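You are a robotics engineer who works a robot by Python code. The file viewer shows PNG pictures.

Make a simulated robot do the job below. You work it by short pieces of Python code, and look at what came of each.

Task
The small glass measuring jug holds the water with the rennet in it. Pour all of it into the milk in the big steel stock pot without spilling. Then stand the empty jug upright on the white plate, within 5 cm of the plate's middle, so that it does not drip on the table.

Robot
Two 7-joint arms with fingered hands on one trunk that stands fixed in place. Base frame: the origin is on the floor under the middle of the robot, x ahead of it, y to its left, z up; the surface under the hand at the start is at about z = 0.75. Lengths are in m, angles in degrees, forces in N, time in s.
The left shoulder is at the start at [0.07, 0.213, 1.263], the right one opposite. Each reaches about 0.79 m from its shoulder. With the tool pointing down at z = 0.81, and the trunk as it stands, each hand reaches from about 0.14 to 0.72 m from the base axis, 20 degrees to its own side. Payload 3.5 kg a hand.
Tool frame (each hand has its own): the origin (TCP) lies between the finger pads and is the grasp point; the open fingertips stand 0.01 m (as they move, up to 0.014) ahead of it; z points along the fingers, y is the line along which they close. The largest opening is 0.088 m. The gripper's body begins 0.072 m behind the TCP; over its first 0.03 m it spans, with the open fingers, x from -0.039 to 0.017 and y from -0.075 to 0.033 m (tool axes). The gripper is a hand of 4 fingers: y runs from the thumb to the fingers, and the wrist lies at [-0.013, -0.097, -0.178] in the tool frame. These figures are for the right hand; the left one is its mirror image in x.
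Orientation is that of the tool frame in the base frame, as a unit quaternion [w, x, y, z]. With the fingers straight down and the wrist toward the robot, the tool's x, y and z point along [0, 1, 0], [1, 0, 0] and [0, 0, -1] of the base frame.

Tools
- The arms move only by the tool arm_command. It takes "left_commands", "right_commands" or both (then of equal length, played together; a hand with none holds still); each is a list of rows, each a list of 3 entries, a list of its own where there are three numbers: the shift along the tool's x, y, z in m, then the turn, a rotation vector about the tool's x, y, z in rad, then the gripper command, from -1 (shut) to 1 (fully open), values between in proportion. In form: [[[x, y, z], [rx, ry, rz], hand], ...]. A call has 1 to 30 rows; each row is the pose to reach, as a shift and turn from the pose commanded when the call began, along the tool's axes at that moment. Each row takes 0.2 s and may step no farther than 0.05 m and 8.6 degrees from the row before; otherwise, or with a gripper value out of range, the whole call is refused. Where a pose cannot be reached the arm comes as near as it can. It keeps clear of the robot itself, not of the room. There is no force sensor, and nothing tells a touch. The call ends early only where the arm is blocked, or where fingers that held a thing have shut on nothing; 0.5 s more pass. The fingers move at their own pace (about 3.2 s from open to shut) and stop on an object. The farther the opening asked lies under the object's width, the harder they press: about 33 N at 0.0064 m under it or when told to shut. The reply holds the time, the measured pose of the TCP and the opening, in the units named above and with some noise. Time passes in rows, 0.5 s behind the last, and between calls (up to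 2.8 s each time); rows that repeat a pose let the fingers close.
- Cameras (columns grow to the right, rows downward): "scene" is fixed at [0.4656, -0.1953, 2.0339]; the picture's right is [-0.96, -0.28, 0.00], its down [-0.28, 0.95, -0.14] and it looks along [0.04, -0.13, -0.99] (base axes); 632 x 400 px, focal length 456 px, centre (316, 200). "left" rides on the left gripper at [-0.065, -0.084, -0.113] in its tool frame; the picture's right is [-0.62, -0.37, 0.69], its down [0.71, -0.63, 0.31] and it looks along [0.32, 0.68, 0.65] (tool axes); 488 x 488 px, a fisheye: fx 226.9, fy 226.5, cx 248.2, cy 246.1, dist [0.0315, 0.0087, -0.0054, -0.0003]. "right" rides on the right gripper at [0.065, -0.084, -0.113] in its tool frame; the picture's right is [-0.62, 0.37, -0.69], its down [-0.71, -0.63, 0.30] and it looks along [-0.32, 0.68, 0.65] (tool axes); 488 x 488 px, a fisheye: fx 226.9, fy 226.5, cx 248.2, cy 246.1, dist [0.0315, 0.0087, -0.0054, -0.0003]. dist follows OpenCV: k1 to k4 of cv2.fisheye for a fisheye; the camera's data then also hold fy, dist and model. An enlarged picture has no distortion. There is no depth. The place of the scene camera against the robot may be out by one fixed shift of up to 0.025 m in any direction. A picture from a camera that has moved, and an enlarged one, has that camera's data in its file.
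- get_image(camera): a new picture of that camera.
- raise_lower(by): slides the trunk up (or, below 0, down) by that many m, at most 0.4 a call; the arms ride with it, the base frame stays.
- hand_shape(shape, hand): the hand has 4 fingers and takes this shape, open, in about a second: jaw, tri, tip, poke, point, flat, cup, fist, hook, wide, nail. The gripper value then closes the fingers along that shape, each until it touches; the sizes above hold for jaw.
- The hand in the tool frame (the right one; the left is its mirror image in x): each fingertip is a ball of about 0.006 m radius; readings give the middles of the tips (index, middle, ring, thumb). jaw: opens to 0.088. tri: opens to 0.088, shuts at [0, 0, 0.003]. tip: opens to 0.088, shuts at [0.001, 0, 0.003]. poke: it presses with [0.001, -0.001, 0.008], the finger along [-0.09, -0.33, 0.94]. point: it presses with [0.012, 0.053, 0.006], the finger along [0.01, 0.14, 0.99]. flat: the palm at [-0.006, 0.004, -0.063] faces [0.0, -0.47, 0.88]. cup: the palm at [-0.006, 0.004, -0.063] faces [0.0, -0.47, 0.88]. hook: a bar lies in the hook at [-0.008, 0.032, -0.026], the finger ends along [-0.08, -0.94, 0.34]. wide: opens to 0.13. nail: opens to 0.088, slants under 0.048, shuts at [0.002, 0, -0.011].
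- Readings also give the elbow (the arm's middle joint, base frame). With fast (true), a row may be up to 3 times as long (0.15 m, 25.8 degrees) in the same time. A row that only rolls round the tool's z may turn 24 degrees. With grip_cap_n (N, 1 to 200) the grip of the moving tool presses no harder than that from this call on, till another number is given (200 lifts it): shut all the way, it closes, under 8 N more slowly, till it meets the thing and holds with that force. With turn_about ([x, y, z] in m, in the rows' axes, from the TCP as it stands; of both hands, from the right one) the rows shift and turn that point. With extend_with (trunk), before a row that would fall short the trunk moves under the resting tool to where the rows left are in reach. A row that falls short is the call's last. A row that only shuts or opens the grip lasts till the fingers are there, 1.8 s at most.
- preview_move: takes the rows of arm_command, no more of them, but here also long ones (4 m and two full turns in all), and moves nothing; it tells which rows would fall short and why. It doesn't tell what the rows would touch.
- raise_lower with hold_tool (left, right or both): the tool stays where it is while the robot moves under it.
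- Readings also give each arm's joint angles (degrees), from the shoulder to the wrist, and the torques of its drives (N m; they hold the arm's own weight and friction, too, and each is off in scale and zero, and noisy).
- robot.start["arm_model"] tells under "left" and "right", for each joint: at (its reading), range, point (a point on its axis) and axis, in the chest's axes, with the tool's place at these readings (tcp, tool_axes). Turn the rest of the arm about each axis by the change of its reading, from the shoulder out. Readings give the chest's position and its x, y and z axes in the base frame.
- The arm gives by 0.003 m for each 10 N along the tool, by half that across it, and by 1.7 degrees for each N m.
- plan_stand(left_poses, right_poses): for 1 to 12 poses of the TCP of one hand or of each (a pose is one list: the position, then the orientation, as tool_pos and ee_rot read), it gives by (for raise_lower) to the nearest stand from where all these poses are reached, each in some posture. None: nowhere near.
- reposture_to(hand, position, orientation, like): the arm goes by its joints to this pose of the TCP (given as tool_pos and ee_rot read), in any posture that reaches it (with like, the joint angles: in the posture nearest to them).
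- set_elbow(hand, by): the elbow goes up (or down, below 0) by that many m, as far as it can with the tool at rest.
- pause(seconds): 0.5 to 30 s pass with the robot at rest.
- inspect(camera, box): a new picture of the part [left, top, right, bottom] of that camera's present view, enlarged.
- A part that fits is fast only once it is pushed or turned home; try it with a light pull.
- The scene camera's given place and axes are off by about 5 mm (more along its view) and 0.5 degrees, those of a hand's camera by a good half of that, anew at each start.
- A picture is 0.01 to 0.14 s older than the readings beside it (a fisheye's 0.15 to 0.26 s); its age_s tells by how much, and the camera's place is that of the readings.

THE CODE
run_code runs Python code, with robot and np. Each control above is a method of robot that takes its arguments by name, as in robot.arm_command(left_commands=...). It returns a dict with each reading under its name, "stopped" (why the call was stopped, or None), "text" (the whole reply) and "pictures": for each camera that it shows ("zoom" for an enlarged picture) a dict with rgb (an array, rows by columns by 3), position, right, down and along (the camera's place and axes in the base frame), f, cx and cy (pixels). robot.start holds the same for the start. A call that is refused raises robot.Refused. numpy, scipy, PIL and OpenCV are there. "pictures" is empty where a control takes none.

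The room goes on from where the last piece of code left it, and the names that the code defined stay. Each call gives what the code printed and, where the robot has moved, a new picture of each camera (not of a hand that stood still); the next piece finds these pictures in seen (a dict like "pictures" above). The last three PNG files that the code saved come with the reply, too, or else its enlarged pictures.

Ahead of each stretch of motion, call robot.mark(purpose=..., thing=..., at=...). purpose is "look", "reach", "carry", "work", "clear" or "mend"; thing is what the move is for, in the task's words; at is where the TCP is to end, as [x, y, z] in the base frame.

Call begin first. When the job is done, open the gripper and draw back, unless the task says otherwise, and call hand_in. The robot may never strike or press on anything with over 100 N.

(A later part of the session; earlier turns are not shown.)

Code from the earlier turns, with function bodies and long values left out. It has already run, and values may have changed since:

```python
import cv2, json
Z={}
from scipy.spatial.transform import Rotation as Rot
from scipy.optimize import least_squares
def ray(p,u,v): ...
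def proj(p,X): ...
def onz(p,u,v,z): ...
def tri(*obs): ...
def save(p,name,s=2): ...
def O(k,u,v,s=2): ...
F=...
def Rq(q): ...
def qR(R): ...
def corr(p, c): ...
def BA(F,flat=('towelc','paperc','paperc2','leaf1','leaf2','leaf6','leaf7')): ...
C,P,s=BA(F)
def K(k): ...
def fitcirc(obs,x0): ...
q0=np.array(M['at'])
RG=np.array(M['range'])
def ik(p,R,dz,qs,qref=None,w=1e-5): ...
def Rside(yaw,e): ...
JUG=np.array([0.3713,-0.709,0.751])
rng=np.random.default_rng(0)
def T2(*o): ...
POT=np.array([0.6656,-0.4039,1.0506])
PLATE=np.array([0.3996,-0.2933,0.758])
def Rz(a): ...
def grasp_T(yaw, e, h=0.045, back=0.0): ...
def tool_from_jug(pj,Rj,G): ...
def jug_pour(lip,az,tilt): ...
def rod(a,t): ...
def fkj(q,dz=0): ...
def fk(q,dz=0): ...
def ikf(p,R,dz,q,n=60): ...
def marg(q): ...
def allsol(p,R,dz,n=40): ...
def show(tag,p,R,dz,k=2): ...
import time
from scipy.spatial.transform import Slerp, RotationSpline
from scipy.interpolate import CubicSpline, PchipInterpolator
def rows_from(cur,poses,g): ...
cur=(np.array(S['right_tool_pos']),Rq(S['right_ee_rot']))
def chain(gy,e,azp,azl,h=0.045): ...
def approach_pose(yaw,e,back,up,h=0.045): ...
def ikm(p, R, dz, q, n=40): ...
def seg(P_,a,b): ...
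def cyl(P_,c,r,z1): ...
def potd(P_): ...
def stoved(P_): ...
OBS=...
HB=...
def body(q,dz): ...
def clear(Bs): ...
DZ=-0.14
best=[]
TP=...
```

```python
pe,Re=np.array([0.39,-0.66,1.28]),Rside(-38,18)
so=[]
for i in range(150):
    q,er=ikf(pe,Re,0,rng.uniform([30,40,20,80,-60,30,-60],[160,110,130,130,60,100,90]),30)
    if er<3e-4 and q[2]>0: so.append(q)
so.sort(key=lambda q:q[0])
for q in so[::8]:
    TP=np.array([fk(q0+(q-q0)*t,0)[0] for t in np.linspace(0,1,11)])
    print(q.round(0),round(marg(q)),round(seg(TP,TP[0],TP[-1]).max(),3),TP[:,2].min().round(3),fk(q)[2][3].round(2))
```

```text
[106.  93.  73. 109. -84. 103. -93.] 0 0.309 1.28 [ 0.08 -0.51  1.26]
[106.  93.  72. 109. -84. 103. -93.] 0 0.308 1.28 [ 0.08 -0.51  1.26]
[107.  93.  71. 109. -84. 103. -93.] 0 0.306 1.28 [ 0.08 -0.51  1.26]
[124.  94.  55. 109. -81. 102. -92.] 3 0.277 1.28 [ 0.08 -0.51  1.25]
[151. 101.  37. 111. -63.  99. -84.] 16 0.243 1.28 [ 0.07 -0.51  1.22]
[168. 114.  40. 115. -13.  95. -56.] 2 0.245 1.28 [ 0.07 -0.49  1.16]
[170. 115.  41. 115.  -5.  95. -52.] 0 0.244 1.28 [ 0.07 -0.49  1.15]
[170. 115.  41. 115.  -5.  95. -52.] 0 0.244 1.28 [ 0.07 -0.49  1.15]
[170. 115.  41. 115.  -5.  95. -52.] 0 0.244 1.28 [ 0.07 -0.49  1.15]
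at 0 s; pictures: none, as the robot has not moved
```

```python
def optpath(qa,qb,dz,n=9,wt=300,cl=0.07,extra=None,bodyf=None,wq=1.0,wr=0.6):
    bodyf=bodyf or body
    Q0=np.array([qa+(qb-qa)*t for t in np.linspace(0,1,n+2)[1:-1]])
    def res(x):
        Q=np.vstack([qa,x.reshape(-1,7),qb]); FKs=[fk(q,dz) for q in Q]
        r=list(wq*np.diff(Q,axis=0).ravel())
        TP=np.array([f[0] for f in FKs]); r+=list(wt*np.diff(TP,axis=0).ravel())
        for a,b in zip(FKs[:-1],FKs[1:]): r+=list(wr*np.degrees(cv2.Rodrigues(b[1]@a[1].T)[0].ravel()))
        for q,f_ in zip(Q[1:-1],FKs[1:-1]):
            B=bodyf(q,dz)
            for k in ('pot','ladle','phandle','stove'): r.append(3000*max(0,cl-(OBS[k](B[:,:3])-B[:,3]).min()))
            r+=list(2*np.maximum(0,18-np.minimum(q-RG[:,0],RG[:,1]-q))); r.append(2*max(0,q[1]-74))
            if extra: r+=list(extra(q,f_))
        return np.array(r)
    s=least_squares(res,Q0.ravel(),max_nfev=25); return np.vstack([qa,s.x.reshape(-1,7),qb])
pe,Re=approach_pose(-60,14,0.085,0.03); qe,er=ikm(pe,Re,DZ,np.array([25,75,108,92,-27,105,17.])); print(pe,qe.round(0),er)
t0=time.time();Q=optpath(q0,qe,0,wt=450);print(time.time()-t0)
for q in Q:
    p,R,pts=fk(q,0); print(q.round(0),p.round(3),R[:,2].round(2),R[:,0].round(2),pts[5].round(2))
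print(clear([body(q,0) for q in Q]))
L=[fk(q,0)[:2] for q in Q[1:]]
G=grasp_T(-84,13); L+=[(p-[0,0,DZ],R) for p,R in (approach_pose(-70,13,0.05,0.01),approach_pose(-84,13,0,0))]
print(robot.preview_move(right_commands=rows_from(cur,L,1))['text'])
```

```text
[ 0.3288 -0.6354  0.826 ] [ 21.  77. 110.  96. -31. 107.  12.] 7.903523587459857e-06
6.451945543289185
[170.   4. -85.  88. -83. -43.  -2.] [ 0.316 -0.471  1.379] [ 0. -0. -1.] [-0.  1. -0.] [ 0.22 -0.48  1.56]
[158.   6. -81.  98. -71. -33.   2.] [ 0.356 -0.485  1.283] [-0.05  0.19 -0.98] [0.28 0.95 0.17] [ 0.27 -0.5   1.47]
[154.  18. -76. 104. -67. -18.   6.] [ 0.384 -0.49   1.2  ] [ 0.15  0.43 -0.89] [0.42 0.79 0.45] [ 0.27 -0.53  1.36]
[150.  34. -68. 108. -67.  -1.   9.] [ 0.408 -0.495  1.125] [ 0.42  0.57 -0.7 ] [0.48 0.52 0.71] [ 0.25 -0.54  1.25]
[141.  50. -55. 108. -68.  19.  12.] [ 0.427 -0.504  1.057] [ 0.71  0.53 -0.46] [0.44 0.18 0.88] [ 0.24 -0.52  1.14]
[124.  66. -31. 106. -68.  39.  12.] [ 0.435 -0.516  1.003] [ 0.92  0.31 -0.23] [ 0.28 -0.13  0.95] [ 0.24 -0.48  1.05]
[103.  75.  -3. 106. -67.  55.  12.] [ 0.424 -0.536  0.972] [ 0.99  0.01 -0.16] [ 0.15 -0.3   0.94] [ 0.25 -0.44  1.02]
[ 82.  77.  26. 105. -62.  72.  13.] [ 0.411 -0.559  0.958] [ 0.95 -0.27 -0.16] [ 0.06 -0.34  0.94] [ 0.27 -0.42  1.  ]
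[ 61.  77.  54. 102. -53.  86.  13.] [ 0.391 -0.585  0.952] [ 0.83 -0.52 -0.19] [ 0.02 -0.31  0.95] [ 0.3  -0.41  1.  ]
[ 41.  77.  83.  99. -43.  98.  13.] [ 0.364 -0.611  0.954] [ 0.67 -0.7  -0.22] [ 0.05 -0.26  0.96] [ 0.31 -0.42  1.  ]
[ 21.  77. 110.  96. -31. 107.  12.] [ 0.329 -0.635  0.966] [ 0.49 -0.84 -0.24] [ 0.12 -0.21  0.97] [ 0.32 -0.43  1.  ]
{'pot': 0.126, 'ladle': 0.095, 'phandle': 0.07, 'stove': 0.169, 'drop': 0.136, 'bigdrop': 0.154, 'spray': 0.245, 'table': 0.152}
right hand would fall short: row 9, 10, 11, 12 (row 9: joint 1, 2 at its end (1 is at the shoulder); short by 0.021 m and 10.0 degrees; another posture of the arm reaches the last pose; with extend_with the robot looks for a place from which the rows are in reach)
right fingertips at the last pose, as now bent (base frame): [[0.321, -0.717, 0.942], [0.32, -0.715, 0.928], [0.319, -0.709, 0.915], [0.419, -0.705, 0.937]]
at 0 s; pictures: scene
```

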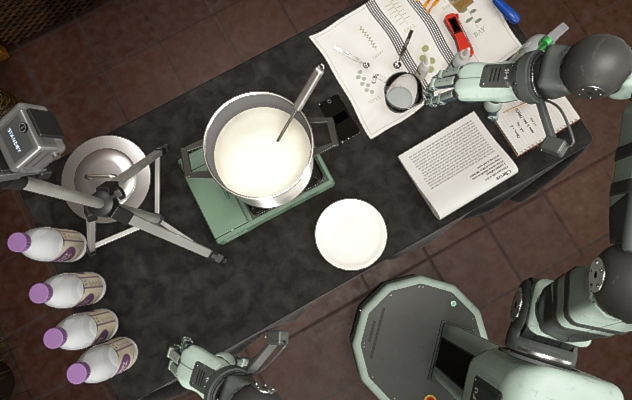

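```python
Qs={}
for cap in (62,50,40):
    Q=optpath(q0,qe,0,wt=400,cl=0.06,extra=lambda q,f:[3*max(0,q[1]-cap)*np.clip((q[0]-25)/30,0,1)]); Qs[cap]=Q
    for q in Q:
        p,R,pts=fk(q,0); print(q.round(0),p.round(3),R[:,2].round(2),R[:,0].round(2),pts[5].round(2))
    print(clear([body(q,0) for q in Q]))
    L=[fk(q,0)[:2] for q in Q[1:]]
    L+=[(p-[0,0,DZ],R) for p,R in (approach_pose(-70,13,0.05,0.01),approach_pose(-84,13,0,0))]
    print(cap,robot.preview_move(right_commands=rows_from(cur,L,1))['text'].split('\n')[0])
```

```text
[170.   4. -85.  88. -83. -43.  -2.] [ 0.316 -0.471  1.379] [ 0. -0. -1.] [-0.  1. -0.] [ 0.22 -0.48  1.56]
[158.   6. -83.  98. -71. -27.  -1.] [ 0.366 -0.5    1.29 ] [ 0.04  0.12 -0.99] [0.27 0.95 0.12] [ 0.26 -0.51  1.46]
[153.  16. -78. 106. -67.  -7.  -0.] [ 0.399 -0.517  1.214] [ 0.28  0.26 -0.92] [0.4  0.84 0.36] [ 0.26 -0.53  1.36]
[147.  29. -69. 110. -66.  16.   0.] [ 0.424 -0.531  1.144] [ 0.54  0.31 -0.78] [0.46 0.67 0.59] [ 0.25 -0.53  1.25]
[138.  42. -56. 111. -66.  38.   1.] [ 0.441 -0.544  1.08 ] [ 0.76  0.23 -0.61] [0.47 0.46 0.76] [ 0.26 -0.51  1.16]
[124.  54. -35. 107. -66.  59.   2.] [ 0.445 -0.556  1.028] [ 0.9   0.05 -0.44] [0.42 0.24 0.88] [ 0.27 -0.47  1.08]
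[105.  62.  -9. 102. -64.  76.   4.] [ 0.441 -0.568  0.991] [ 0.93 -0.18 -0.31] [0.32 0.06 0.94] [ 0.29 -0.44  1.02]
[ 84.  64.  19.  95. -60.  90.   7.] [ 0.43  -0.58   0.963] [ 0.88 -0.42 -0.21] [ 0.22 -0.03  0.97] [ 0.31 -0.42  0.98]
[ 62.  66.  50.  88. -53.  98.   9.] [ 0.409 -0.595  0.944] [ 0.76 -0.63 -0.16] [ 0.12 -0.11  0.99] [ 0.33 -0.41  0.96]
[ 40.  72.  84.  90. -43. 100.  11.] [ 0.373 -0.619  0.942] [ 0.63 -0.75 -0.2 ] [ 0.07 -0.2   0.98] [ 0.34 -0.42  0.97]
[ 21.  77. 110.  96. -31. 107.  12.] [ 0.329 -0.635  0.966] [ 0.49 -0.84 -0.24] [ 0.12 -0.21  0.97] [ 0.32 -0.43  1.  ]
{'pot': 0.108, 'ladle': 0.077, 'phandle': 0.06, 'stove': 0.147, 'drop': 0.126, 'bigdrop': 0.154, 'spray': 0.245, 'table': 0.153}
62 every row is in reach
[170.   4. -85.  88. -83. -43.  -2.] [ 0.316 -0.471  1.379] [ 0. -0. -1.] [-0.  1. -0.] [ 0.22 -0.48  1.56]
[157.   7. -83.  95. -71. -27.  -1.] [ 0.372 -0.51   1.296] [ 0.03  0.08 -1.  ] [0.27 0.96 0.09] [ 0.27 -0.51  1.47]
[150.  16. -78.  99. -67.  -7.   2.] [ 0.412 -0.537  1.222] [ 0.24  0.2  -0.95] [0.39 0.88 0.28] [ 0.28 -0.54  1.37]
[141.  27. -70. 101. -67.  15.   4.] [ 0.445 -0.559  1.151] [ 0.48  0.24 -0.84] [0.45 0.76 0.47] [ 0.28 -0.55  1.27]
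[128.  38. -57.  99. -66.  39.   6.] [ 0.467 -0.577  1.085] [ 0.71  0.19 -0.68] [0.46 0.62 0.64] [ 0.28 -0.54  1.16]
[112.  46. -37.  93. -66.  62.   8.] [ 0.475 -0.589  1.03 ] [ 0.88  0.05 -0.48] [0.4  0.47 0.79] [ 0.29 -0.52  1.07]
[ 92.  51. -13.  84. -63.  81.  10.] [ 0.47  -0.595  0.985] [ 0.95 -0.16 -0.27] [0.31 0.36 0.88] [ 0.3  -0.48  0.98]
[ 71.  53.  17.  74. -58.  95.  12.] [ 0.451 -0.598  0.951] [ 0.91 -0.41 -0.08] [0.2  0.26 0.95] [ 0.32 -0.44  0.92]
[ 53.  56.  53.  69. -52.  99.  12.] [ 0.421 -0.611  0.926] [ 0.76 -0.65 -0.02] [0.09 0.08 0.99] [ 0.35 -0.42  0.91]
[ 36.  67.  88.  81. -43. 100.  12.] [ 0.375 -0.631  0.927] [ 0.59 -0.79 -0.15] [ 0.03 -0.16  0.99] [ 0.35 -0.43  0.95]
[ 21.  77. 110.  96. -31. 107.  12.] [ 0.329 -0.635  0.966] [ 0.49 -0.84 -0.24] [ 0.12 -0.21  0.97] [ 0.32 -0.43  1.  ]
{'pot': 0.103, 'ladle': 0.06, 'phandle': 0.061, 'stove': 0.116, 'drop': 0.113, 'bigdrop': 0.154, 'spray': 0.245, 'table': 0.115}
50 every row is in reach
[170.   4. -85.  88. -83. -43.  -2.] [ 0.316 -0.471  1.379] [ 0. -0. -1.] [-0.  1. -0.] [ 0.22 -0.48  1.56]
[156.   6. -83.  96. -70. -27.  -0.] [ 0.37  -0.506  1.291] [ 0.02  0.09 -1.  ] [0.28 0.96 0.09] [ 0.27 -0.51  1.47]
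[148.  14. -79. 102. -67.  -7.   2.] [ 0.408 -0.529  1.212] [ 0.21  0.19 -0.96] [0.41 0.87 0.27] [ 0.28 -0.53  1.37]
[137.  23. -71. 104. -66.  16.   5.] [ 0.438 -0.548  1.136] [ 0.42  0.23 -0.88] [0.49 0.76 0.43] [ 0.28 -0.54  1.27]
[123.  32. -58. 102. -67.  41.   8.] [ 0.461 -0.56   1.065] [ 0.63  0.18 -0.75] [0.51 0.63 0.58] [ 0.29 -0.53  1.16]
[106.  39. -41.  95. -66.  65.  11.] [ 0.472 -0.567  1.004] [ 0.82  0.07 -0.57] [0.45 0.52 0.72] [ 0.29 -0.5   1.06]
[ 86.  42. -18.  84. -64.  86.  14.] [ 0.468 -0.566  0.955] [ 0.94 -0.1  -0.34] [0.34 0.44 0.83] [ 0.29 -0.47  0.96]
[ 65.  46.  13.  69. -59.  98.  15.] [ 0.448 -0.568  0.918] [ 0.94 -0.33 -0.1 ] [0.21 0.32 0.92] [ 0.3  -0.43  0.89]
[ 46.  51.  53.  63. -54.  99.  14.] [ 0.413 -0.593  0.894] [ 0.77 -0.63 -0.01] [0.09 0.09 0.99] [ 0.33 -0.41  0.87]
[ 32.  65.  91.  80. -44.  99.  13.] [ 0.367 -0.624  0.909] [ 0.59 -0.79 -0.17] [ 0.03 -0.19  0.98] [ 0.34 -0.43  0.93]
[ 21.  77. 110.  96. -31. 107.  12.] [ 0.329 -0.635  0.966] [ 0.49 -0.84 -0.24] [ 0.12 -0.21  0.97] [ 0.32 -0.43  1.  ]
{'pot': 0.098, 'ladle': 0.06, 'phandle': 0.07, 'stove': 0.091, 'drop': 0.118, 'bigdrop': 0.154, 'spray': 0.245, 'table': 0.082}
40 every row is in reach
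at 0 s; pictures: scene
```

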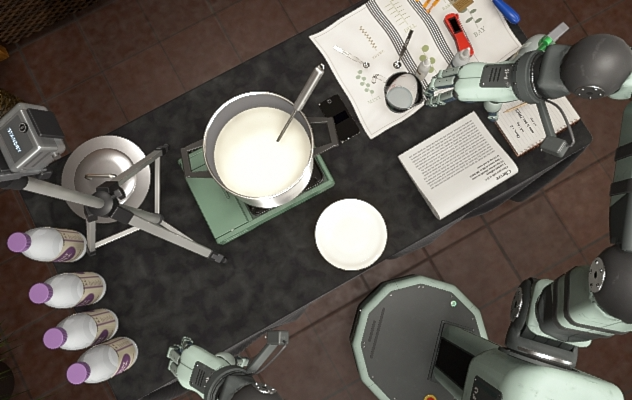

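```python
GY,GE=-84,13
G=grasp_T(GY,GE)
JP=np.array([[r*np.cos(a),r*np.sin(a),z,0.003] for r,z in ((0.036,0),(0.045,0.042),(0.054,0.085)) for a in np.linspace(0,2*np.pi,10,endpoint=False)]+[[0.064,0,0.085,0.002],[-0.089,0,0.07,0.007],[-0.089,0,0.025,0.007]])
def jugpts(p,R,G):
    Rj=R@G[1].T; pj=p-Rj@G[0]; return np.c_[JP[:,:3]@Rj.T+pj,JP[:,3]]
def handpts(p,R): return np.vstack([np.c_[HB[:,:3]@R.T+p,HB[:,3]],np.r_[p+R@[-0.013,-0.097,-0.178],0.04]])
def jp(x,y,z,az,tilt=0):
    # TCP at x,y,z with the jug's spout at azimuth az
    return np.array([x,y,z]),Rz(az)@Rot.from_euler('y',tilt,degrees=True).as_matrix()@G[1]
Lin=[fk(q,0)[:2] for q in Qs[62][1:]]+[(p-[0,0,DZ],R) for p,R in (approach_pose(-70,13,0.05,0.01),approach_pose(GY,GE,0,0))]
def dense(L,n=6):
    out=[]
    for a,b in zip(L[:-1],L[1:]):
        sl=Slerp([0,1],Rot.from_matrix([a[1],b[1]]))
        out+=[(a[0]+(b[0]-a[0])*t,sl(t).as_matrix()) for t in np.linspace(0,1,n)]
    return out
for dz in (0,DZ):
  for azp in (255,270):
    for azl in (270,300):
        Lc=[jp(0.40,-0.63,1.05,180),jp(0.46,-0.52,1.14,205),jp(0.55,-0.41,1.16,232)]
        Lp=[tool_from_jug(*jug_pour([0.67,-0.385,zl],azp,t),G) for t,zl in ((0,1.19),(35,1.145),(65,1.10),(90,1.075),(115,1.065),(50,1.13))]
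        Ll=[jp(0.58,-0.29,1.15,azp),jp(0.47,-0.26,1.1,(azp+azl)/2),jp(0.43,-0.27,0.98,azl),tool_from_jug(PLATE,Rz(azl),G)]
        L=Lin+[(p-[0,0,dz],R) for p,R in Lc+Lp+Ll]
        try: tx=robot.preview_move(right_commands=rows_from(cur,L,1))['text'].split('\n')[0]
        except Exception as ex: tx=str(ex)
        print(dz,azp,azl,tx[:170]); print('     ',clear([np.vstack([jugpts(p,R,G),handpts(p,R)]) for p,R in dense(Lc+Lp+Ll)]))
```

```text
0 255 270 right hand would fall short: row 13, 14, 15, 24, 25 (row 13: joint 6 at its end (1 is at the shoulder); short by 0.031 m and 3.0 degrees; another posture of the arm reach
      {'pot': 0.03, 'ladle': 0.039, 'phandle': 0.039, 'stove': 0.076, 'drop': 0.178, 'bigdrop': 0.219, 'spray': 0.31, 'table': 0.003}
0 255 300 right hand would fall short: row 13, 14, 15, 24, 25 (row 13: joint 6 at its end (1 is at the shoulder); short by 0.031 m and 3.0 degrees; another posture of the arm reach
      {'pot': 0.03, 'ladle': 0.039, 'phandle': 0.039, 'stove': 0.063, 'drop': 0.178, 'bigdrop': 0.219, 'spray': 0.31, 'table': 0.003}
0 270 270 right hand would fall short: row 13, 14, 15, 24, 25 (row 13: joint 6 at its end (1 is at the shoulder); short by 0.031 m and 3.0 degrees; another posture of the arm reach
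      {'pot': 0.031, 'ladle': 0.039, 'phandle': 0.039, 'stove': 0.076, 'drop': 0.178, 'bigdrop': 0.219, 'spray': 0.31, 'table': 0.003}
0 270 300 right hand would fall short: row 13, 14, 15, 23, 24, 25 (row 13: joint 6 at its end (1 is at the shoulder); short by 0.031 m and 3.0 degrees; another posture of the arm r
      {'pot': 0.031, 'ladle': 0.039, 'phandle': 0.039, 'stove': 0.063, 'drop': 0.178, 'bigdrop': 0.219, 'spray': 0.31, 'table': 0.003}
-0.14 255 270 right hand would fall short: row 13, 14, 15, 16, 23, 24, 25 (row 13: joint 6 at its end (1 is at the shoulder); short by 0.153 m and 10.0 degrees; another posture of the 
      {'pot': 0.03, 'ladle': 0.039, 'phandle': 0.039, 'stove': 0.076, 'drop': 0.178, 'bigdrop': 0.219, 'spray': 0.31, 'table': 0.003}
-0.14 255 300 right hand would fall short: row 13, 14, 15, 16, 23, 24, 25 (row 13: joint 6 at its end (1 is at the shoulder); short by 0.153 m and 10.0 degrees; another posture of the 
      {'pot': 0.03, 'ladle': 0.039, 'phandle': 0.039, 'stove': 0.063, 'drop': 0.178, 'bigdrop': 0.219, 'spray': 0.31, 'table': 0.003}
-0.14 270 270 right hand would fall short: row 13, 14, 15, 16, 17, 18, 19, 20, 21, 22, 23, 24, 25 (row 13: joint 6 at its end (1 is at the shoulder); short by 0.153 m and 10.0 degrees;
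      {'pot': 0.031, 'ladle': 0.039, 'phandle': 0.039, 'stove': 0.076, 'drop': 0.178, 'bigdrop': 0.219, 'spray': 0.31, 'table': 0.003}
-0.14 270 300 right hand would fall short: row 13, 14, 15, 16, 17, 18, 19, 20, 21, 22, 23, 24, 25 (row 13: joint 6 at its end (1 is at the shoulder); short by 0.153 m and 10.0 degrees;
      {'pot': 0.031, 'ladle': 0.039, 'phandle': 0.039, 'stove': 0.063, 'drop': 0.178, 'bigdrop': 0.219, 'spray': 0.31, 'table': 0.003}
at 0 s; pictures: scene
```

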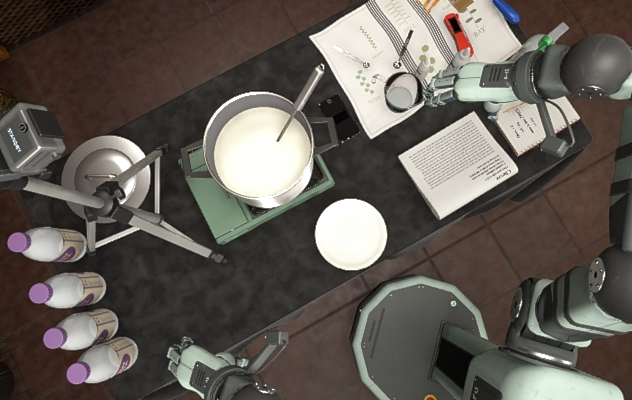

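```python
def bodyj(q,dz):
    p,R,_=fk(q,dz); return np.vstack([body(q,dz),jugpts(p,R,G)])
def upr(cap):
    return lambda q,f:list(1500*((f[1]@G[1].T)[:2,2]))+[3*max(0,q[1]-cap)]
def descr(Q,dz):
    for q in Q:
        p,R,pts=fk(q,dz); Rj=R@G[1].T; print(q.round(0),p.round(3),'az',round(np.degrees(np.arctan2(Rj[1,0],Rj[0,0]))%360),'tilt',round(np.degrees(np.arccos(min(1,Rj[2,2]))),1),pts[3].round(2),pts[5].round(2))
    print(clear([bodyj(q,dz) for q in Q]))
pg,Rg=approach_pose(GY,GE,0,0)
qa,er=ikm(pg+[0,0,0.17],Rg,0,np.array([36,48,123,35,-25,95,5.])); print(qa,er)
pp,Rp=tool_from_jug(*jug_pour([0.67,-0.385,1.19],265,0),G); qb,er=ikm(pp,Rp,0,np.array([60,50,110,100,0,70,0.])); print(qb,er)
Qc=optpath(qa,qb,0,n=7,wt=400,cl=0.05,extra=upr(66),bodyf=bodyj); descr(Qc,0)
for azl in (270,300,330):
    show(('plate',azl),*tool_from_jug(PLATE,Rz(azl),G),0,3)
    show(('above',azl),*tool_from_jug(PLATE+[0.05,0.03,0.3],Rz(azl),G),0,3)
```

```text
[ 39.1512  46.7414 118.9054  34.5607 -47.7336  98.3407 -20.8867] 2.2379781283902987e-06
[ 74.2094  58.719   94.5254 100.0049  -3.4383  62.4841  -8.761 ] 2.164266989581395e-05
[ 39.  47. 119.  35. -48.  98. -21.] [ 0.371 -0.709  0.966] az 165 tilt 0.0 [ 0.22 -0.41  1.1 ] [ 0.45 -0.52  0.99]
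[ 36.  62. 117.  59. -51.  98. -27.] [ 0.391 -0.726  1.022] az 178 tilt 0.0 [ 0.18 -0.46  1.14] [ 0.43 -0.53  1.05]
[ 48.  68. 107.  72. -48. 100. -28.] [ 0.441 -0.697  1.074] az 187 tilt 0.0 [ 0.18 -0.47  1.18] [ 0.44 -0.5   1.1 ]
[ 61.  67.  94.  80. -40. 103. -22.] [ 0.489 -0.641  1.093] az 195 tilt 0.0 [ 0.19 -0.47  1.2 ] [ 0.46 -0.44  1.12]
[ 81.  53.  87.  92. -25. 110. -20.] [ 0.605 -0.447  1.178] az 216 tilt 0.0 [ 0.27 -0.43  1.23] [ 0.51 -0.27  1.21]
[ 77.  50.  90.  90. -21. 101. -18.] [ 0.638 -0.414  1.161] az 225 tilt 0.0 [ 0.28 -0.42  1.22] [ 0.52 -0.25  1.19]
[ 75.  50.  92.  92. -16.  94. -14.] [ 0.655 -0.382  1.151] az 234 tilt 0.0 [ 0.28 -0.42  1.21] [ 0.51 -0.24  1.18]
[ 74.  54.  94.  97. -10.  81. -11.] [ 0.668 -0.352  1.146] az 248 tilt 0.0 [ 0.26 -0.43  1.21] [ 0.49 -0.25  1.17]
[ 74.  59.  95. 100.  -3.  62.  -9.] [ 0.675 -0.322  1.151] az 265 tilt 0.0 [ 0.24 -0.45  1.22] [ 0.48 -0.28  1.18]
{'pot': 0.049, 'ladle': 0.044, 'phandle': 0.033, 'stove': 0.145, 'drop': 0.06, 'bigdrop': 0.12, 'spray': 0.241, 'table': 0.166}
('plate', 270) 36
      [-13.  34. 129.  83. -65.   4. -55.] 18 [[0.03, -0.36, 1.01], [0.13, -0.25, 0.84], [0.2, -0.27, 0.83]]
      [-12.  34. 127.  82. -67.   5. -54.] 17 [[0.03, -0.36, 1.01], [0.13, -0.25, 0.84], [0.2, -0.27, 0.83]]
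      [-12.  34. 126.  82. -67.   5. -54.] 17 [[0.03, -0.36, 1.01], [0.13, -0.25, 0.84], [0.2, -0.27, 0.83]]
('above', 270) 0
('plate', 300) 38
      [ -3.  51. 114.  75. -54. -14. -37.] 30 [[0.07, -0.42, 1.06], [0.14, -0.37, 0.85], [0.21, -0.37, 0.83]]
      [ -6.  50. 119.  76. -51. -16. -39.] 28 [[0.06, -0.42, 1.05], [0.14, -0.37, 0.85], [0.21, -0.37, 0.83]]
      [  3.  52. 103.  74. -60. -10. -33.] 24 [[0.09, -0.43, 1.06], [0.14, -0.37, 0.85], [0.21, -0.37, 0.83]]
('above', 300) 23
      [129.  58. -22. 136. -77.  25. -31.] 7 [[0.2, -0.47, 1.34], [0.21, -0.38, 1.13], [0.26, -0.34, 1.13]]
      [129.  57. -22. 136. -77.  25. -31.] 7 [[0.2, -0.47, 1.34], [0.21, -0.38, 1.13], [0.26, -0.34, 1.13]]
      [ 19.  95. 114. 137. -39.  23. -35.] 7 [[0.08, -0.51, 1.27], [0.2, -0.38, 1.13], [0.26, -0.34, 1.13]]
('plate', 330) 35
      [ 12.  51. 105.  54. -44. -48. -29.] 40 [[0.12, -0.42, 1.06], [0.21, -0.45, 0.86], [0.28, -0.45, 0.83]]
      [ 12.  51. 107.  55. -42. -49. -30.] 40 [[0.12, -0.42, 1.06], [0.21, -0.45, 0.86], [0.28, -0.45, 0.83]]
      [ 11.  51. 108.  55. -41. -49. -31.] 39 [[0.12, -0.43, 1.06], [0.21, -0.45, 0.86], [0.28, -0.45, 0.83]]
('above', 330) 33
      [ 34.  95. 114. 117. -16. -20. -23.] 27 [[0.08, -0.51, 1.27], [0.26, -0.45, 1.15], [0.33, -0.42, 1.13]]
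      [ 33.  95. 114. 117. -16. -20. -23.] 27 [[0.08, -0.51, 1.27], [0.26, -0.45, 1.15], [0.33, -0.42, 1.13]]
      [ 38.  94. 110. 117. -15. -20. -23.] 27 [[0.08, -0.51, 1.27], [0.26, -0.45, 1.15], [0.33, -0.42, 1.13]]
at 0 s; pictures: none, as the robot has not moved
```

```python
def pv(L,c=None,g=1):
    try: return robot.preview_move(right_commands=rows_from(c or cur,L,g))['text'].split('\n')[0][:150]
    except Exception as ex: return 'EX '+str(ex)
Lg=Lin+[(pg+[0,0,0.17],Rg)]
for azs in ((195,220,245),(205,230,252),(215,240,258),(225,250,262)):
    Lc=[jp(0.42,-0.65,1.06,azs[0]),jp(0.47,-0.51,1.14,azs[1]),jp(0.56,-0.40,1.16,azs[2])]
    Lp=[tool_from_jug(*jug_pour([0.67,-0.385,zl],265,t),G) for t,zl in ((0,1.19),(65,1.10),(115,1.065),(50,1.13))]
    print(azs,pv(Lg+Lc+Lp),clear([np.vstack([jugpts(p,R,G),handpts(p,R)]) for p,R in dense([Lg[-1]]+Lc+Lp)]))
Lc=[jp(0.42,-0.65,1.06,210),jp(0.47,-0.51,1.14,235),jp(0.56,-0.40,1.16,255)]
for a1,a2,a3,x2,y2 in ((280,295,300,0.49,-0.22),(290,315,320,0.47,-0.25),(275,280,285,0.52,-0.2),(270,272,275,0.52,-0.2),(300,330,330,0.46,-0.26)):
    Ll=[jp(0.59,-0.26,1.15,a1),jp(x2,y2,1.08,a2),jp((x2+0.42)/2,(y2-0.28)/2,0.93,a3),tool_from_jug(PLATE,Rz(a3),G)]
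    print(a1,a2,a3,pv(Lg+Lc+Lp+Ll),clear([np.vstack([jugpts(p,R,G),handpts(p,R)]) for p,R in dense([Lp[-1]]+Ll)]))
```

```text
(195, 220, 245) every row is in reach {'pot': 0.035, 'ladle': 0.041, 'phandle': 0.023, 'stove': 0.149, 'drop': 0.06, 'bigdrop': 0.12, 'spray': 0.241, 'table': 0.166}
(205, 230, 252) every row is in reach {'pot': 0.035, 'ladle': 0.046, 'phandle': 0.029, 'stove': 0.149, 'drop': 0.06, 'bigdrop': 0.12, 'spray': 0.241, 'table': 0.166}
(215, 240, 258) every row is in reach {'pot': 0.035, 'ladle': 0.044, 'phandle': 0.031, 'stove': 0.149, 'drop': 0.06, 'bigdrop': 0.12, 'spray': 0.241, 'table': 0.166}
(225, 250, 262) every row is in reach {'pot': 0.035, 'ladle': 0.046, 'phandle': 0.031, 'stove': 0.149, 'drop': 0.06, 'bigdrop': 0.12, 'spray': 0.241, 'table': 0.166}
280 295 300 every row is in reach {'pot': 0.031, 'ladle': 0.127, 'phandle': 0.106, 'stove': 0.061, 'drop': 0.383, 'bigdrop': 0.404, 'spray': 0.453, 'table': 0.003}
290 315 320 every row is in reach {'pot': 0.027, 'ladle': 0.127, 'phandle': 0.094, 'stove': 0.06, 'drop': 0.317, 'bigdrop': 0.344, 'spray': 0.409, 'table': 0.003}
275 280 285 right hand would fall short: row 23, 24 (row 23: the arm would meet the robot's body; short by 0.068 m and 2.0 degrees; another posture of the arm rea {'pot': 0.032, 'ladle': 0.127, 'phandle': 0.107, 'stove': 0.064, 'drop': 0.403, 'bigdrop': 0.449, 'spray': 0.498, 'table': 0.003}
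270 272 275 right hand would fall short: row 23 (row 23: the arm would meet the robot's body; short by 0.039 m and 1.0 degrees; another posture of the arm reaches {'pot': 0.035, 'ladle': 0.127, 'phandle': 0.107, 'stove': 0.07, 'drop': 0.405, 'bigdrop': 0.458, 'spray': 0.532, 'table': 0.003}
300 330 330 every row is in reach {'pot': 0.028, 'ladle': 0.127, 'phandle': 0.085, 'stove': 0.058, 'drop': 0.288, 'bigdrop': 0.321, 'spray': 0.398, 'table': 0.003}
at 0 s; pictures: scene
```

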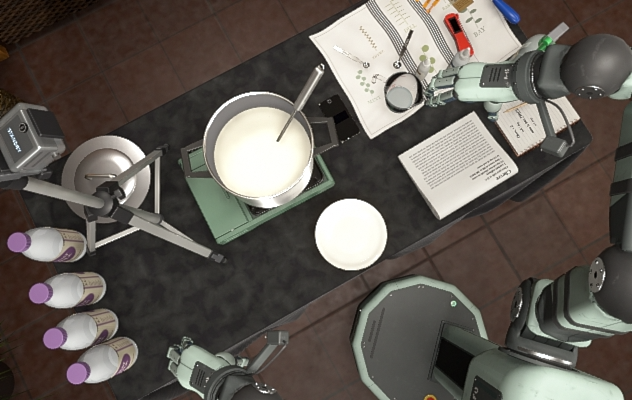

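```python
def spline_path(L,dp=0.035,da=7.0,ease=2,n=None):
    Ps=np.array([p for p,R in L]); Rs=Rot.from_matrix([R for p,R in L])
    st=np.hypot(np.linalg.norm(np.diff(Ps,axis=0),axis=1)/dp,np.degrees((Rs[1:]*Rs[:-1].inv()).magnitude())/da)
    t=np.r_[0,np.cumsum(st)]
    cp=PchipInterpolator(t,Ps); cr=RotationSpline(t,Rs) if len(L)>2 else Slerp(t,Rs)
    tt=np.linspace(0,t[-1],400); Pd=cp(tt); Rd=cr(tt)
    ds=((np.linalg.norm(np.diff(Pd,axis=0),axis=1)/dp)**4+(np.degrees((Rd[1:]*Rd[:-1].inv()).magnitude())/da)**4)**.25
    s=np.r_[0,np.cumsum(ds)]
    n=n or int(np.ceil(s[-1]+ease))
    i=np.arange(n); w=np.minimum(1,np.minimum(i+1,n-i)/(ease+1)); si=np.cumsum(w)/w.sum()*s[-1]
    ti=np.interp(si,s,tt); return [(cp(x),cr(x).as_matrix()) for x in ti]
def steps(c,L):
    A=[c]+L; return len(L),round(max(np.linalg.norm(b[0]-a[0]) for a,b in zip(A[:-1],A[1:])),4),round(max(np.degrees(Rot.from_matrix(b[1]@a[1].T).magnitude()) for a,b in zip(A[:-1],A[1:])),1)
W=[fk(q,0)[:2] for q in (Qs[62]+Qs[50])/2]
Wp=[cur,(W[2][0],W[2][1]),(W[4][0]+[0,0,0.01],W[4][1]),(W[6][0]+[0,0,0.02],W[6][1]),(np.r_[W[8][0][:2],0.972],W[8][1]),(pe+[0,0,0.14],Re)]
Le=spline_path(Wp,dp=0.04,da=7.8); print(steps(cur,Le)); print(clear([handpts(p,R) for p,R in Le]))
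print(pv(Le+Lin[-2:]))
print(pv(Le[1::3]+Le[-1:]+Lg[-3:]+Lc+Lp))
for dx in (-0.01,-0.02): print(dx,pv([(p+[dx,0,0],R) for p,R in Le[:-1]]+Le[-1:]+Lin[-2:]))
```

```text
(26, np.float64(0.0357), np.float64(7.6))
{'pot': 0.107, 'ladle': 0.066, 'phandle': 0.061, 'stove': 0.155, 'drop': 0.136, 'bigdrop': 0.154, 'spray': 0.245, 'table': 0.177}
every row is in reach
every row is in reach
-0.01 every row is in reach
-0.02 right hand would fall short: row 21, 22, 23, 24, 25, 26, 27, 28 (row 21: joint 1, 2 at its end (1 is at the shoulder); short by 0.009 m and 6.0 degree
at 0 s; pictures: scene
```

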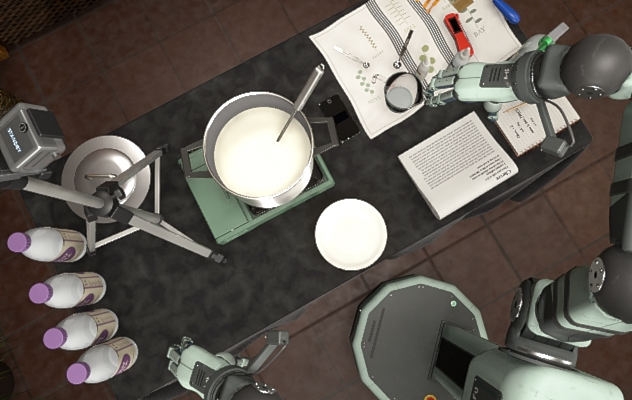

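```python
Le2=[(p+[0.012*np.sin(np.pi*(i+1)/len(Le)),0,0],R) for i,(p,R) in enumerate(Le)]
print(steps(cur,Le2),clear([handpts(p,R) for p,R in Le2])); tx=pv(Le2+Lin[-2:]); print(tx)
assert tx.startswith('every')
def rep(r):
    print({k:r[k] for k in r if k.startswith('right') or k in('stopped','t','chest position')})
def go(L,g,**kw):
    global cur,last
    last=robot.arm_command(right_commands=rows_from(cur,L,g),**kw); cur=L[-1]; rep(last)
    print('err',np.array(last['right_tool_pos'])-cur[0],np.degrees(Rot.from_matrix(Rq(last['right_ee_rot'])@cur[1].T).as_rotvec())); return last
robot.mark(purpose='reach',thing='small glass measuring jug',at=[float(v) for v in pg])
rep(robot.hand_shape(shape='wide',hand='right'))
r=go(Le2,1); print(r['text'])
```

```text
(26, np.float64(0.0363), np.float64(7.6)) {'pot': 0.099, 'ladle': 0.056, 'phandle': 0.053, 'stove': 0.151, 'drop': 0.136, 'bigdrop': 0.154, 'spray': 0.245, 'table': 0.177}
every row is in reach
{'stopped': None, 't': 0.9, 'right_tool_pos': [0.3193, -0.4734, 1.3782], 'right_ee_rot': [-0.001, 0.707, 0.707, 0.0], 'right_gripper_width': 0.1261, 'right_shape': 'wide', 'right_fingertips': [[0.0051, 0.0697, -0.0101], [-0.0092, 0.0705, -0.0107], [-0.0223, 0.0688, -0.0124], [-0.0017, -0.0704, -0.0121]], 'right_joint angles': [169.8, 3.8, -84.9, 87.7, -83.5, -43.0, -2.1], 'right_joint torques': [4.04, -6.53, -0.63, -4.65, -0.08, 0.47, 0.0], 'right_elbow': [0.1251, -0.2621, 1.5525], 'chest position': [0.0031, -0.0012, 1.2631]}
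{'stopped': None, 't': 6.7, 'right_tool_pos': [0.3274, -0.6365, 0.964], 'right_ee_rot': [0.306, 0.683, -0.396, 0.532], 'right_gripper_width': 0.1298, 'right_shape': 'wide', 'right_fingertips': [[0.0045, 0.0694, -0.0124], [-0.0092, 0.0705, -0.0107], [-0.0232, 0.0702, -0.0145], [0.0003, -0.0716, -0.0132]], 'right_joint angles': [58.0, 72.9, 58.3, 91.9, -66.1, 112.9, -7.6], 'right_joint torques': [6.67, 6.19, 2.97, 0.39, -0.41, 0.1, -0.04], 'right_elbow': [0.1552, -0.4905, 1.1917], "right joints allow a turn about the tool's z of": [20.0, -40.0], 'chest position': [0.0032, -0.0026, 1.2627]}
err [-0.0014 -0.0011 -0.002 ] [ 0.3381 -0.0265 -0.0603]
t: 6.7
left_tool_pos: [0.5826, -0.0135, 1.3155]
left_ee_rot: [-0.002, 0.707, 0.707, 0.0]
left_gripper_width: 0.0875
left_shape: jaw
left_fingertips: [[-0.0055, 0.0494, 0.0016], [0.0093, 0.0493, 0.0023], [0.0231, 0.0497, -0.0008], [-0.0007, -0.0504, 0.0009]]
left_joint angles: [151.8, -13.9, 31.6, 65.4, 33.9, -45.5, 0.6]
left_joint torques: [11.68, 4.76, 0.72, -6.32, -0.22, 0.45, -0.09]
left_elbow: [0.2279, 0.1267, 1.5009]
right_tool_pos: [0.3274, -0.6365, 0.964]
right_ee_rot: [0.306, 0.683, -0.396, 0.532]
right_gripper_width: 0.1298
right_shape: wide
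right_fingertips: [[0.0045, 0.0694, -0.0124], [-0.0092, 0.0705, -0.0107], [-0.0232, 0.0702, -0.0145], [0.0003, -0.0716, -0.0132]]
right_joint angles: [58.0, 72.9, 58.3, 91.9, -66.1, 112.9, -7.6]
right_joint torques: [6.67, 6.19, 2.97, 0.39, -0.41, 0.1, -0.04]
right_elbow: [0.1552, -0.4905, 1.1917]
right joints allow a turn about the tool's z of: [20.0, -40.0]
trunk travel left (down, up): [-0.827, 0.013]
chest position: [0.0032, -0.0026, 1.2627]
chest axes: [[1.0, 0.0, -0.0026], [0.0, 1.0, 0.0022], [0.0026, -0.0022, 1.0]]
at 7 s; pictures: scene, right
```

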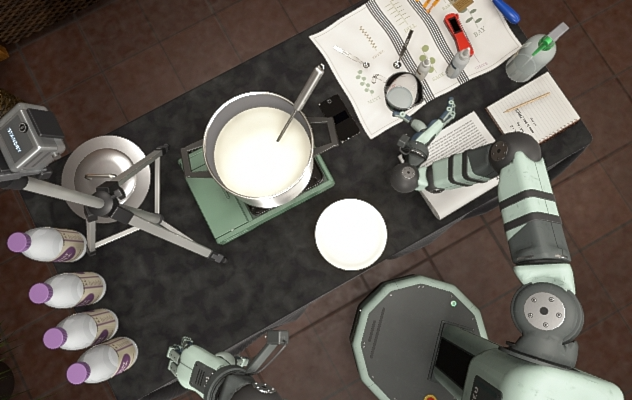

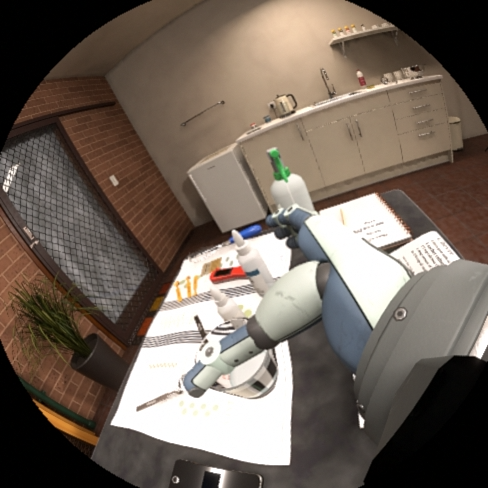

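```python
def zoom(k,cam,box,s=2):
    Z[k]=robot.inspect(camera=cam,box=box)['pictures']['zoom']; Z[k]['cam']=k[0]; save(Z[k],k+'.png',s); return Z[k]
R1=last
zoom('s_h2','scene',[380,85,470,175]); zoom('r_j3','right',[165,285,305,425]); zoom('s_j3','scene',[355,40,480,130])
pm,Rm=np.array(R1['right_tool_pos']),Rq(R1['right_ee_rot'])
print(2*proj(K('s_h2'),pm+np.array(R1['right_fingertips'])@Rm.T))
```

```text
[[876.9981 128.3911]
 [868.0671 150.8557]
 [860.9187 190.6905]
 [377.7464 256.6854]]
at 7 s; pictures: s_h2.png, r_j3.png, s_j3.png
```

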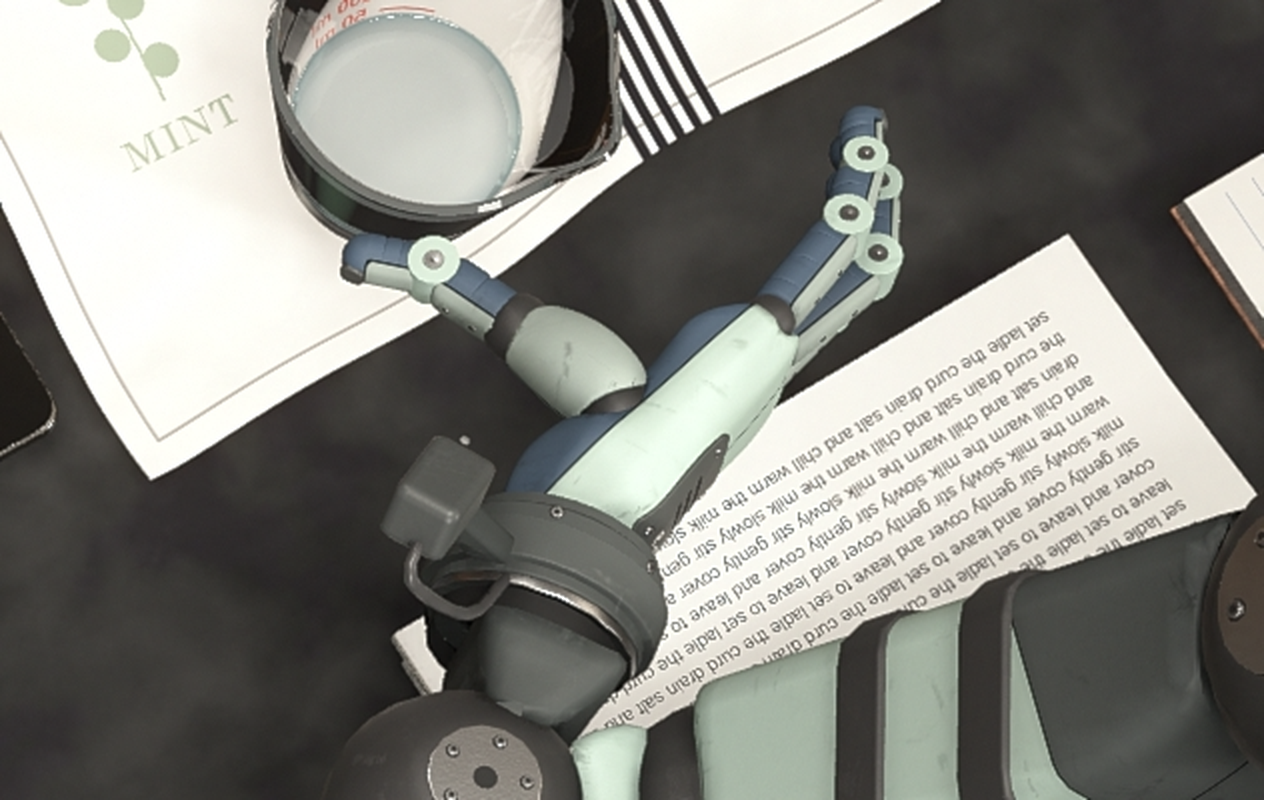

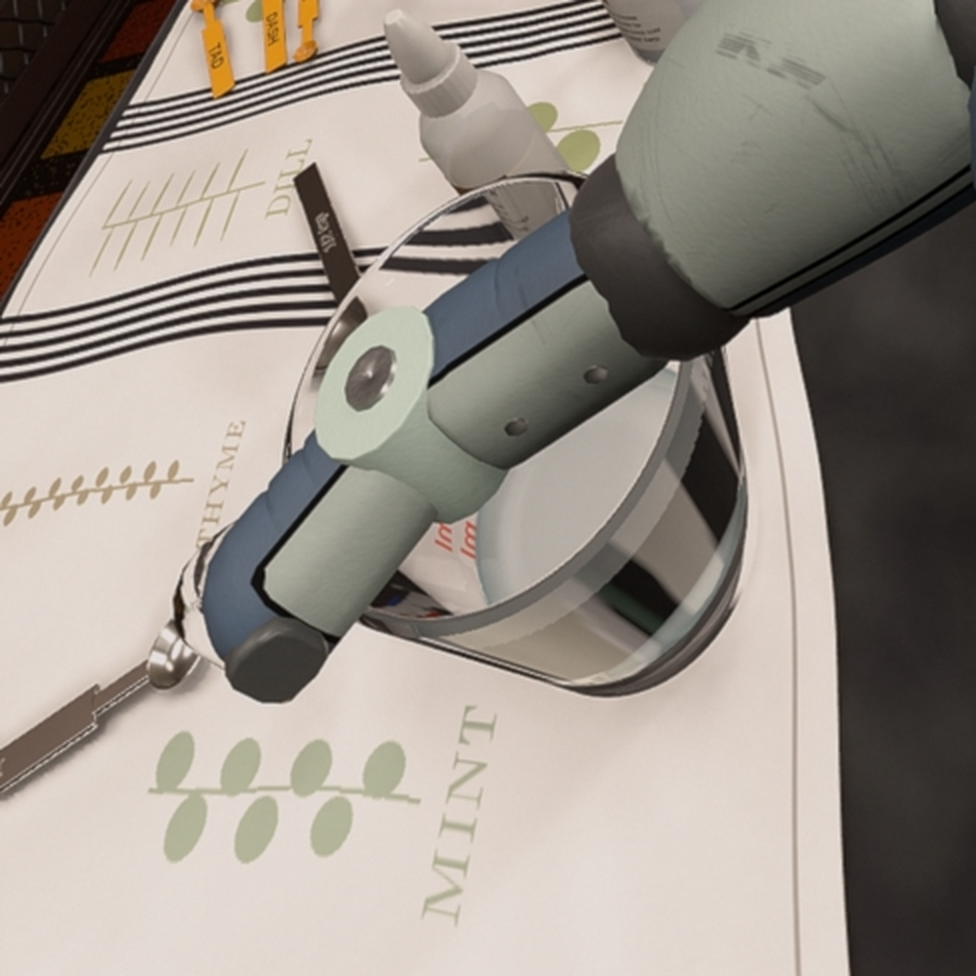

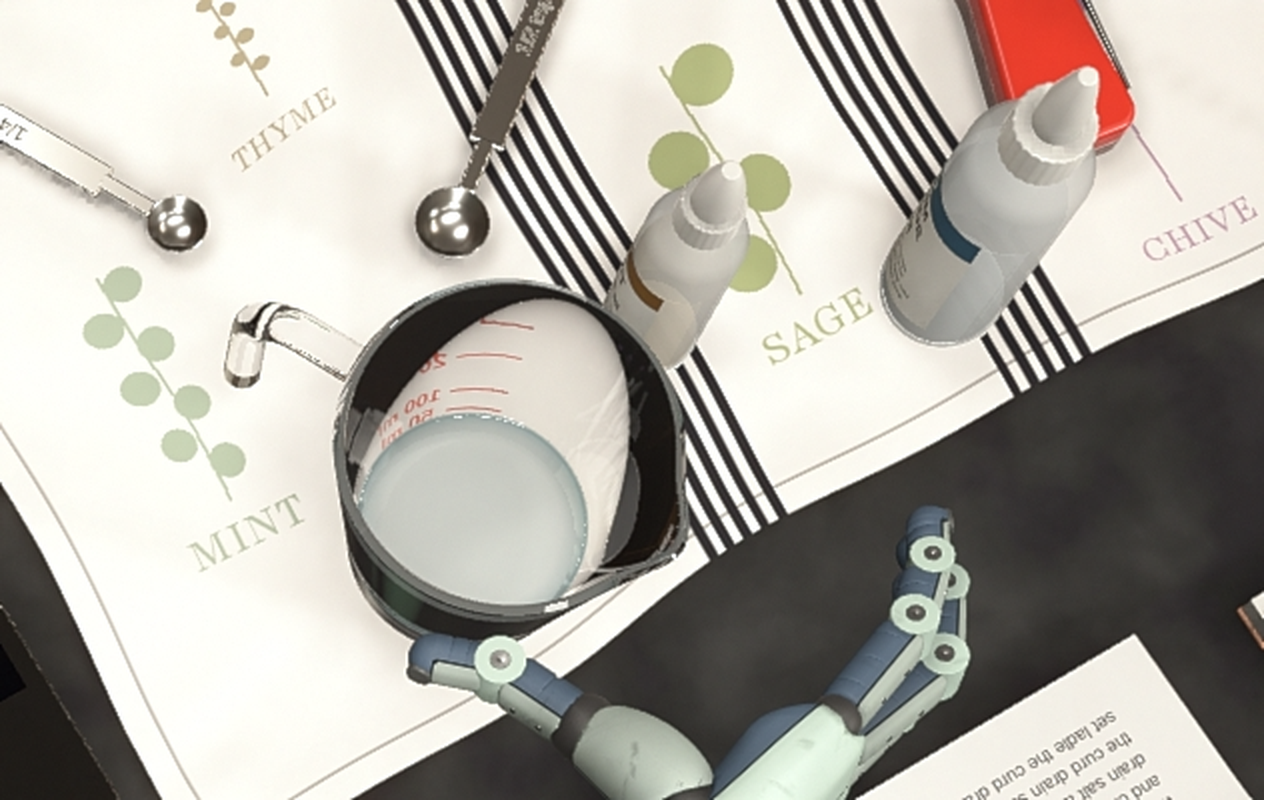

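```python
F['leaf1']+=[O('r_j3',384,767)];F['leaf2']+=[O('r_j3',331,826)];F['leaf6']+=[O('r_j3',185,828)];F['leaf7']+=[O('r_j3',175,761)]
F['dropper_tip']=[O('r_jug2',792,862),O('s_j3',730,170),O('r_j3',395,16)]
F['thyme']=[O('r_j3',192,481),O('s_j3',269,96)]
F['stem0']=[O('r_j3',420,801),O('s_j3',231,499),O('r_jug2',538,131)]
F['stem1']=[O('r_j3',148,791),O('s_j3',98,278),O('r_jug2',834,55)]
FIX=[(O('s_h2',862,128),pm+Rm@np.array([0.0048,0.0696,-0.0113])),(O('s_h2',363,256),pm+Rm@np.array([-0.0005,-0.071,-0.0127]))]
def BA(F,flat=('towelc','paperc','paperc2','leaf1','leaf2','leaf6','leaf7','thyme','stem0','stem1')):
    names=list(F); X0=np.array([tri(*F[k])[0] for k in names])
    def res(x):
        C={'s':x[0:6],'r':x[6:12],'l':x[12:18]}; zt=x[18]; X=x[19:].reshape(-1,3); r=[]
        for k,Xi in zip(names,X):
            for p,u,v in F[k]:
                o,d=ray(corr(p,C[p['cam']]),u,v); e=(Xi-o)/np.linalg.norm(Xi-o)
                r+=list(np.cross(e,d)/(0.001 if np.linalg.norm(Xi-o)>0.55 else 0.002))
            if k in flat: r.append((Xi[2]-zt)/0.004)
        for (p,u,v),Xi in FIX:
            o,d=ray(corr(p,C[p['cam']]),u,v); e=(Xi-o)/np.linalg.norm(Xi-o); r+=list(np.cross(e,d)/0.001)
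        r.append((zt-0.752)/0.005)
        r+=list(C['s'][:3]/np.radians(0.4))+list(C['s'][3:]/0.013)
        for c in 'rl': r+=list(C[c][:3]/np.radians(0.25))+list(C[c][3:]/0.0025)
        return np.array(r)
    s=least_squares(res,np.r_[np.zeros(18),0.752,X0.ravel()],loss='soft_l1',f_scale=2)
    x=s.x; C={'s':x[0:6],'r':x[6:12],'l':x[12:18]}
    return C,dict(zip(names,x[19:].reshape(-1,3))),s
C,P,s=BA(F); print(s.cost,s.x[18])
for c in C: print(c,np.degrees(C[c][:3]),C[c][3:])
for k in P: print(k,P[k])
JR={'s_jug2':[(473,360),(492,272),(550,196),(620,152),(700,137),(790,151),(870,200),(925,266),(490,450),(550,535),(630,582),(720,597)],
 'r_jug2':[(560,187),(480,200),(410,243),(350,310),(305,395),(640,205),(700,255),(650,655),(580,712),(500,738),(705,575)],
 'r_j3':[(286,440),(312,340),(380,252),(470,190),(550,171),(420,637),(520,605),(610,530),(675,425)]}
print('rim',fitcirc(JR,[0.37,-0.71,0.84,0.05]))
print('base',fitcirc({'s_jug2':[(650,646),(580,630),(530,593),(720,634)],'r_jug2':[(208,480),(222,555),(225,390)],'r_j3':[(625,695),(680,670),(725,620)]},[0.37,-0.71,0.755,0.04]))
def ontool(p,u,v,x,pm,Rm):
    o,d=ray(p,u,v); o=Rm.T@(o-pm); d=Rm.T@d; return o+d*(x-o[0])/d[0]
for n,(u,v) in dict(thIP=(434,258),thMCP=(512,320),thCMC=(612,400),idDIP=(865,153),idPIP=(848,212),idMCP=(772,314),palm1=(690,320),palm2=(730,305),palm0=(650,368),then1=(545,306),then2=(600,322),then3=(635,355),thp=(470,262),thd=(385,237)).items():
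    print(n,ontool(K('s_h2'),u/2,v/2,0.01,pm,Rm))
zoom('l_f','left',[120,190,320,390]); zoom('r_f','right',[165,190,385,410])
```

```text
13.535612578768392 0.7555961882131323
s [-0.0395 -0.3179 -0.1004] [ 0.0033  0.0028 -0.0075]
r [-0.1944  0.0493 -0.166 ] [ 0.0015  0.0005 -0.004 ]
l [0.0581 0.082  0.0756] [0.0021 0.0003 0.    ]
ladle_milk [ 0.639  -0.4467  0.9632]
tripodfoot [ 0.7155 -0.1249  0.76  ]
towelc [ 0.4153 -0.5766  0.7585]
paperc [ 0.3273 -0.5491  0.7575]
leaf1 [ 0.4493 -0.7163  0.7556]
leaf2 [ 0.466  -0.7164  0.7554]
leaf6 [ 0.5005 -0.7478  0.7549]
leaf7 [ 0.4988 -0.7652  0.7549]
ladle_end [ 0.5653 -0.5723  1.1667]
spout [ 0.3077 -0.696   0.8363]
hend [ 0.453  -0.7355  0.7775]
hcorner [ 0.4539 -0.7361  0.8219]
l300a [ 0.3689 -0.7601  0.8165]
l200a [ 0.3687 -0.7566  0.8005]
l200b [ 0.3887 -0.7513  0.8   ]
l100a [ 0.3686 -0.7529  0.7815]
l50a [ 0.3684 -0.7501  0.7721]
dropper_tip [ 0.329  -0.7998  0.8712]
cap1 [ 1.1363 -0.0451  0.997 ]
cap2 [1.046  0.0483 0.9982]
cap3 [0.9808 0.1312 0.9961]
cap4 [0.9047 0.1875 0.9966]
latch [ 0.7049 -0.2117  0.8321]
scr1 [ 0.1605 -0.1546  0.2607]
scr2 [0.2074 0.0588 0.2557]
scr3 [ 0.0675 -0.2158  0.272 ]
pencil [ 0.0714 -0.7518  0.7767]
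paperc2 [ 0.1496 -0.741   0.7568]
bigdrop [ 0.2374 -0.8408  0.9057]
thyme [ 0.4702 -0.8428  0.7546]
stem0 [ 0.4447 -0.7031  0.7553]
stem1 [ 0.5075 -0.7651  0.7548]
rim (array([ 0.3686, -0.7111,  0.838 ,  0.0543]), np.float64(0.0016762694144891316))
base (array([ 0.3683, -0.7114,  0.7607,  0.0406]), np.float64(0.0006836645638444577))
thIP [ 0.01   -0.0559 -0.0231]
thMCP [ 0.01   -0.0417 -0.0472]
thCMC [ 0.01   -0.0238 -0.0777]
idDIP [ 0.01    0.0658 -0.0222]
idPIP [ 0.01    0.0552 -0.0388]
idMCP [ 0.01    0.0253 -0.0637]
palm1 [ 0.01    0.0038 -0.0597]
palm2 [ 0.01    0.0155 -0.0581]
palm0 [ 0.01   -0.0111 -0.071 ]
then1 [ 0.01   -0.0319 -0.0454]
then2 [ 0.01   -0.0193 -0.054 ]
then3 [ 0.01   -0.0136 -0.0661]
thp [ 0.01   -0.047  -0.0269]
thd [ 0.01   -0.0666 -0.0133]
at 7 s; pictures: l_f.png, r_f.png
```

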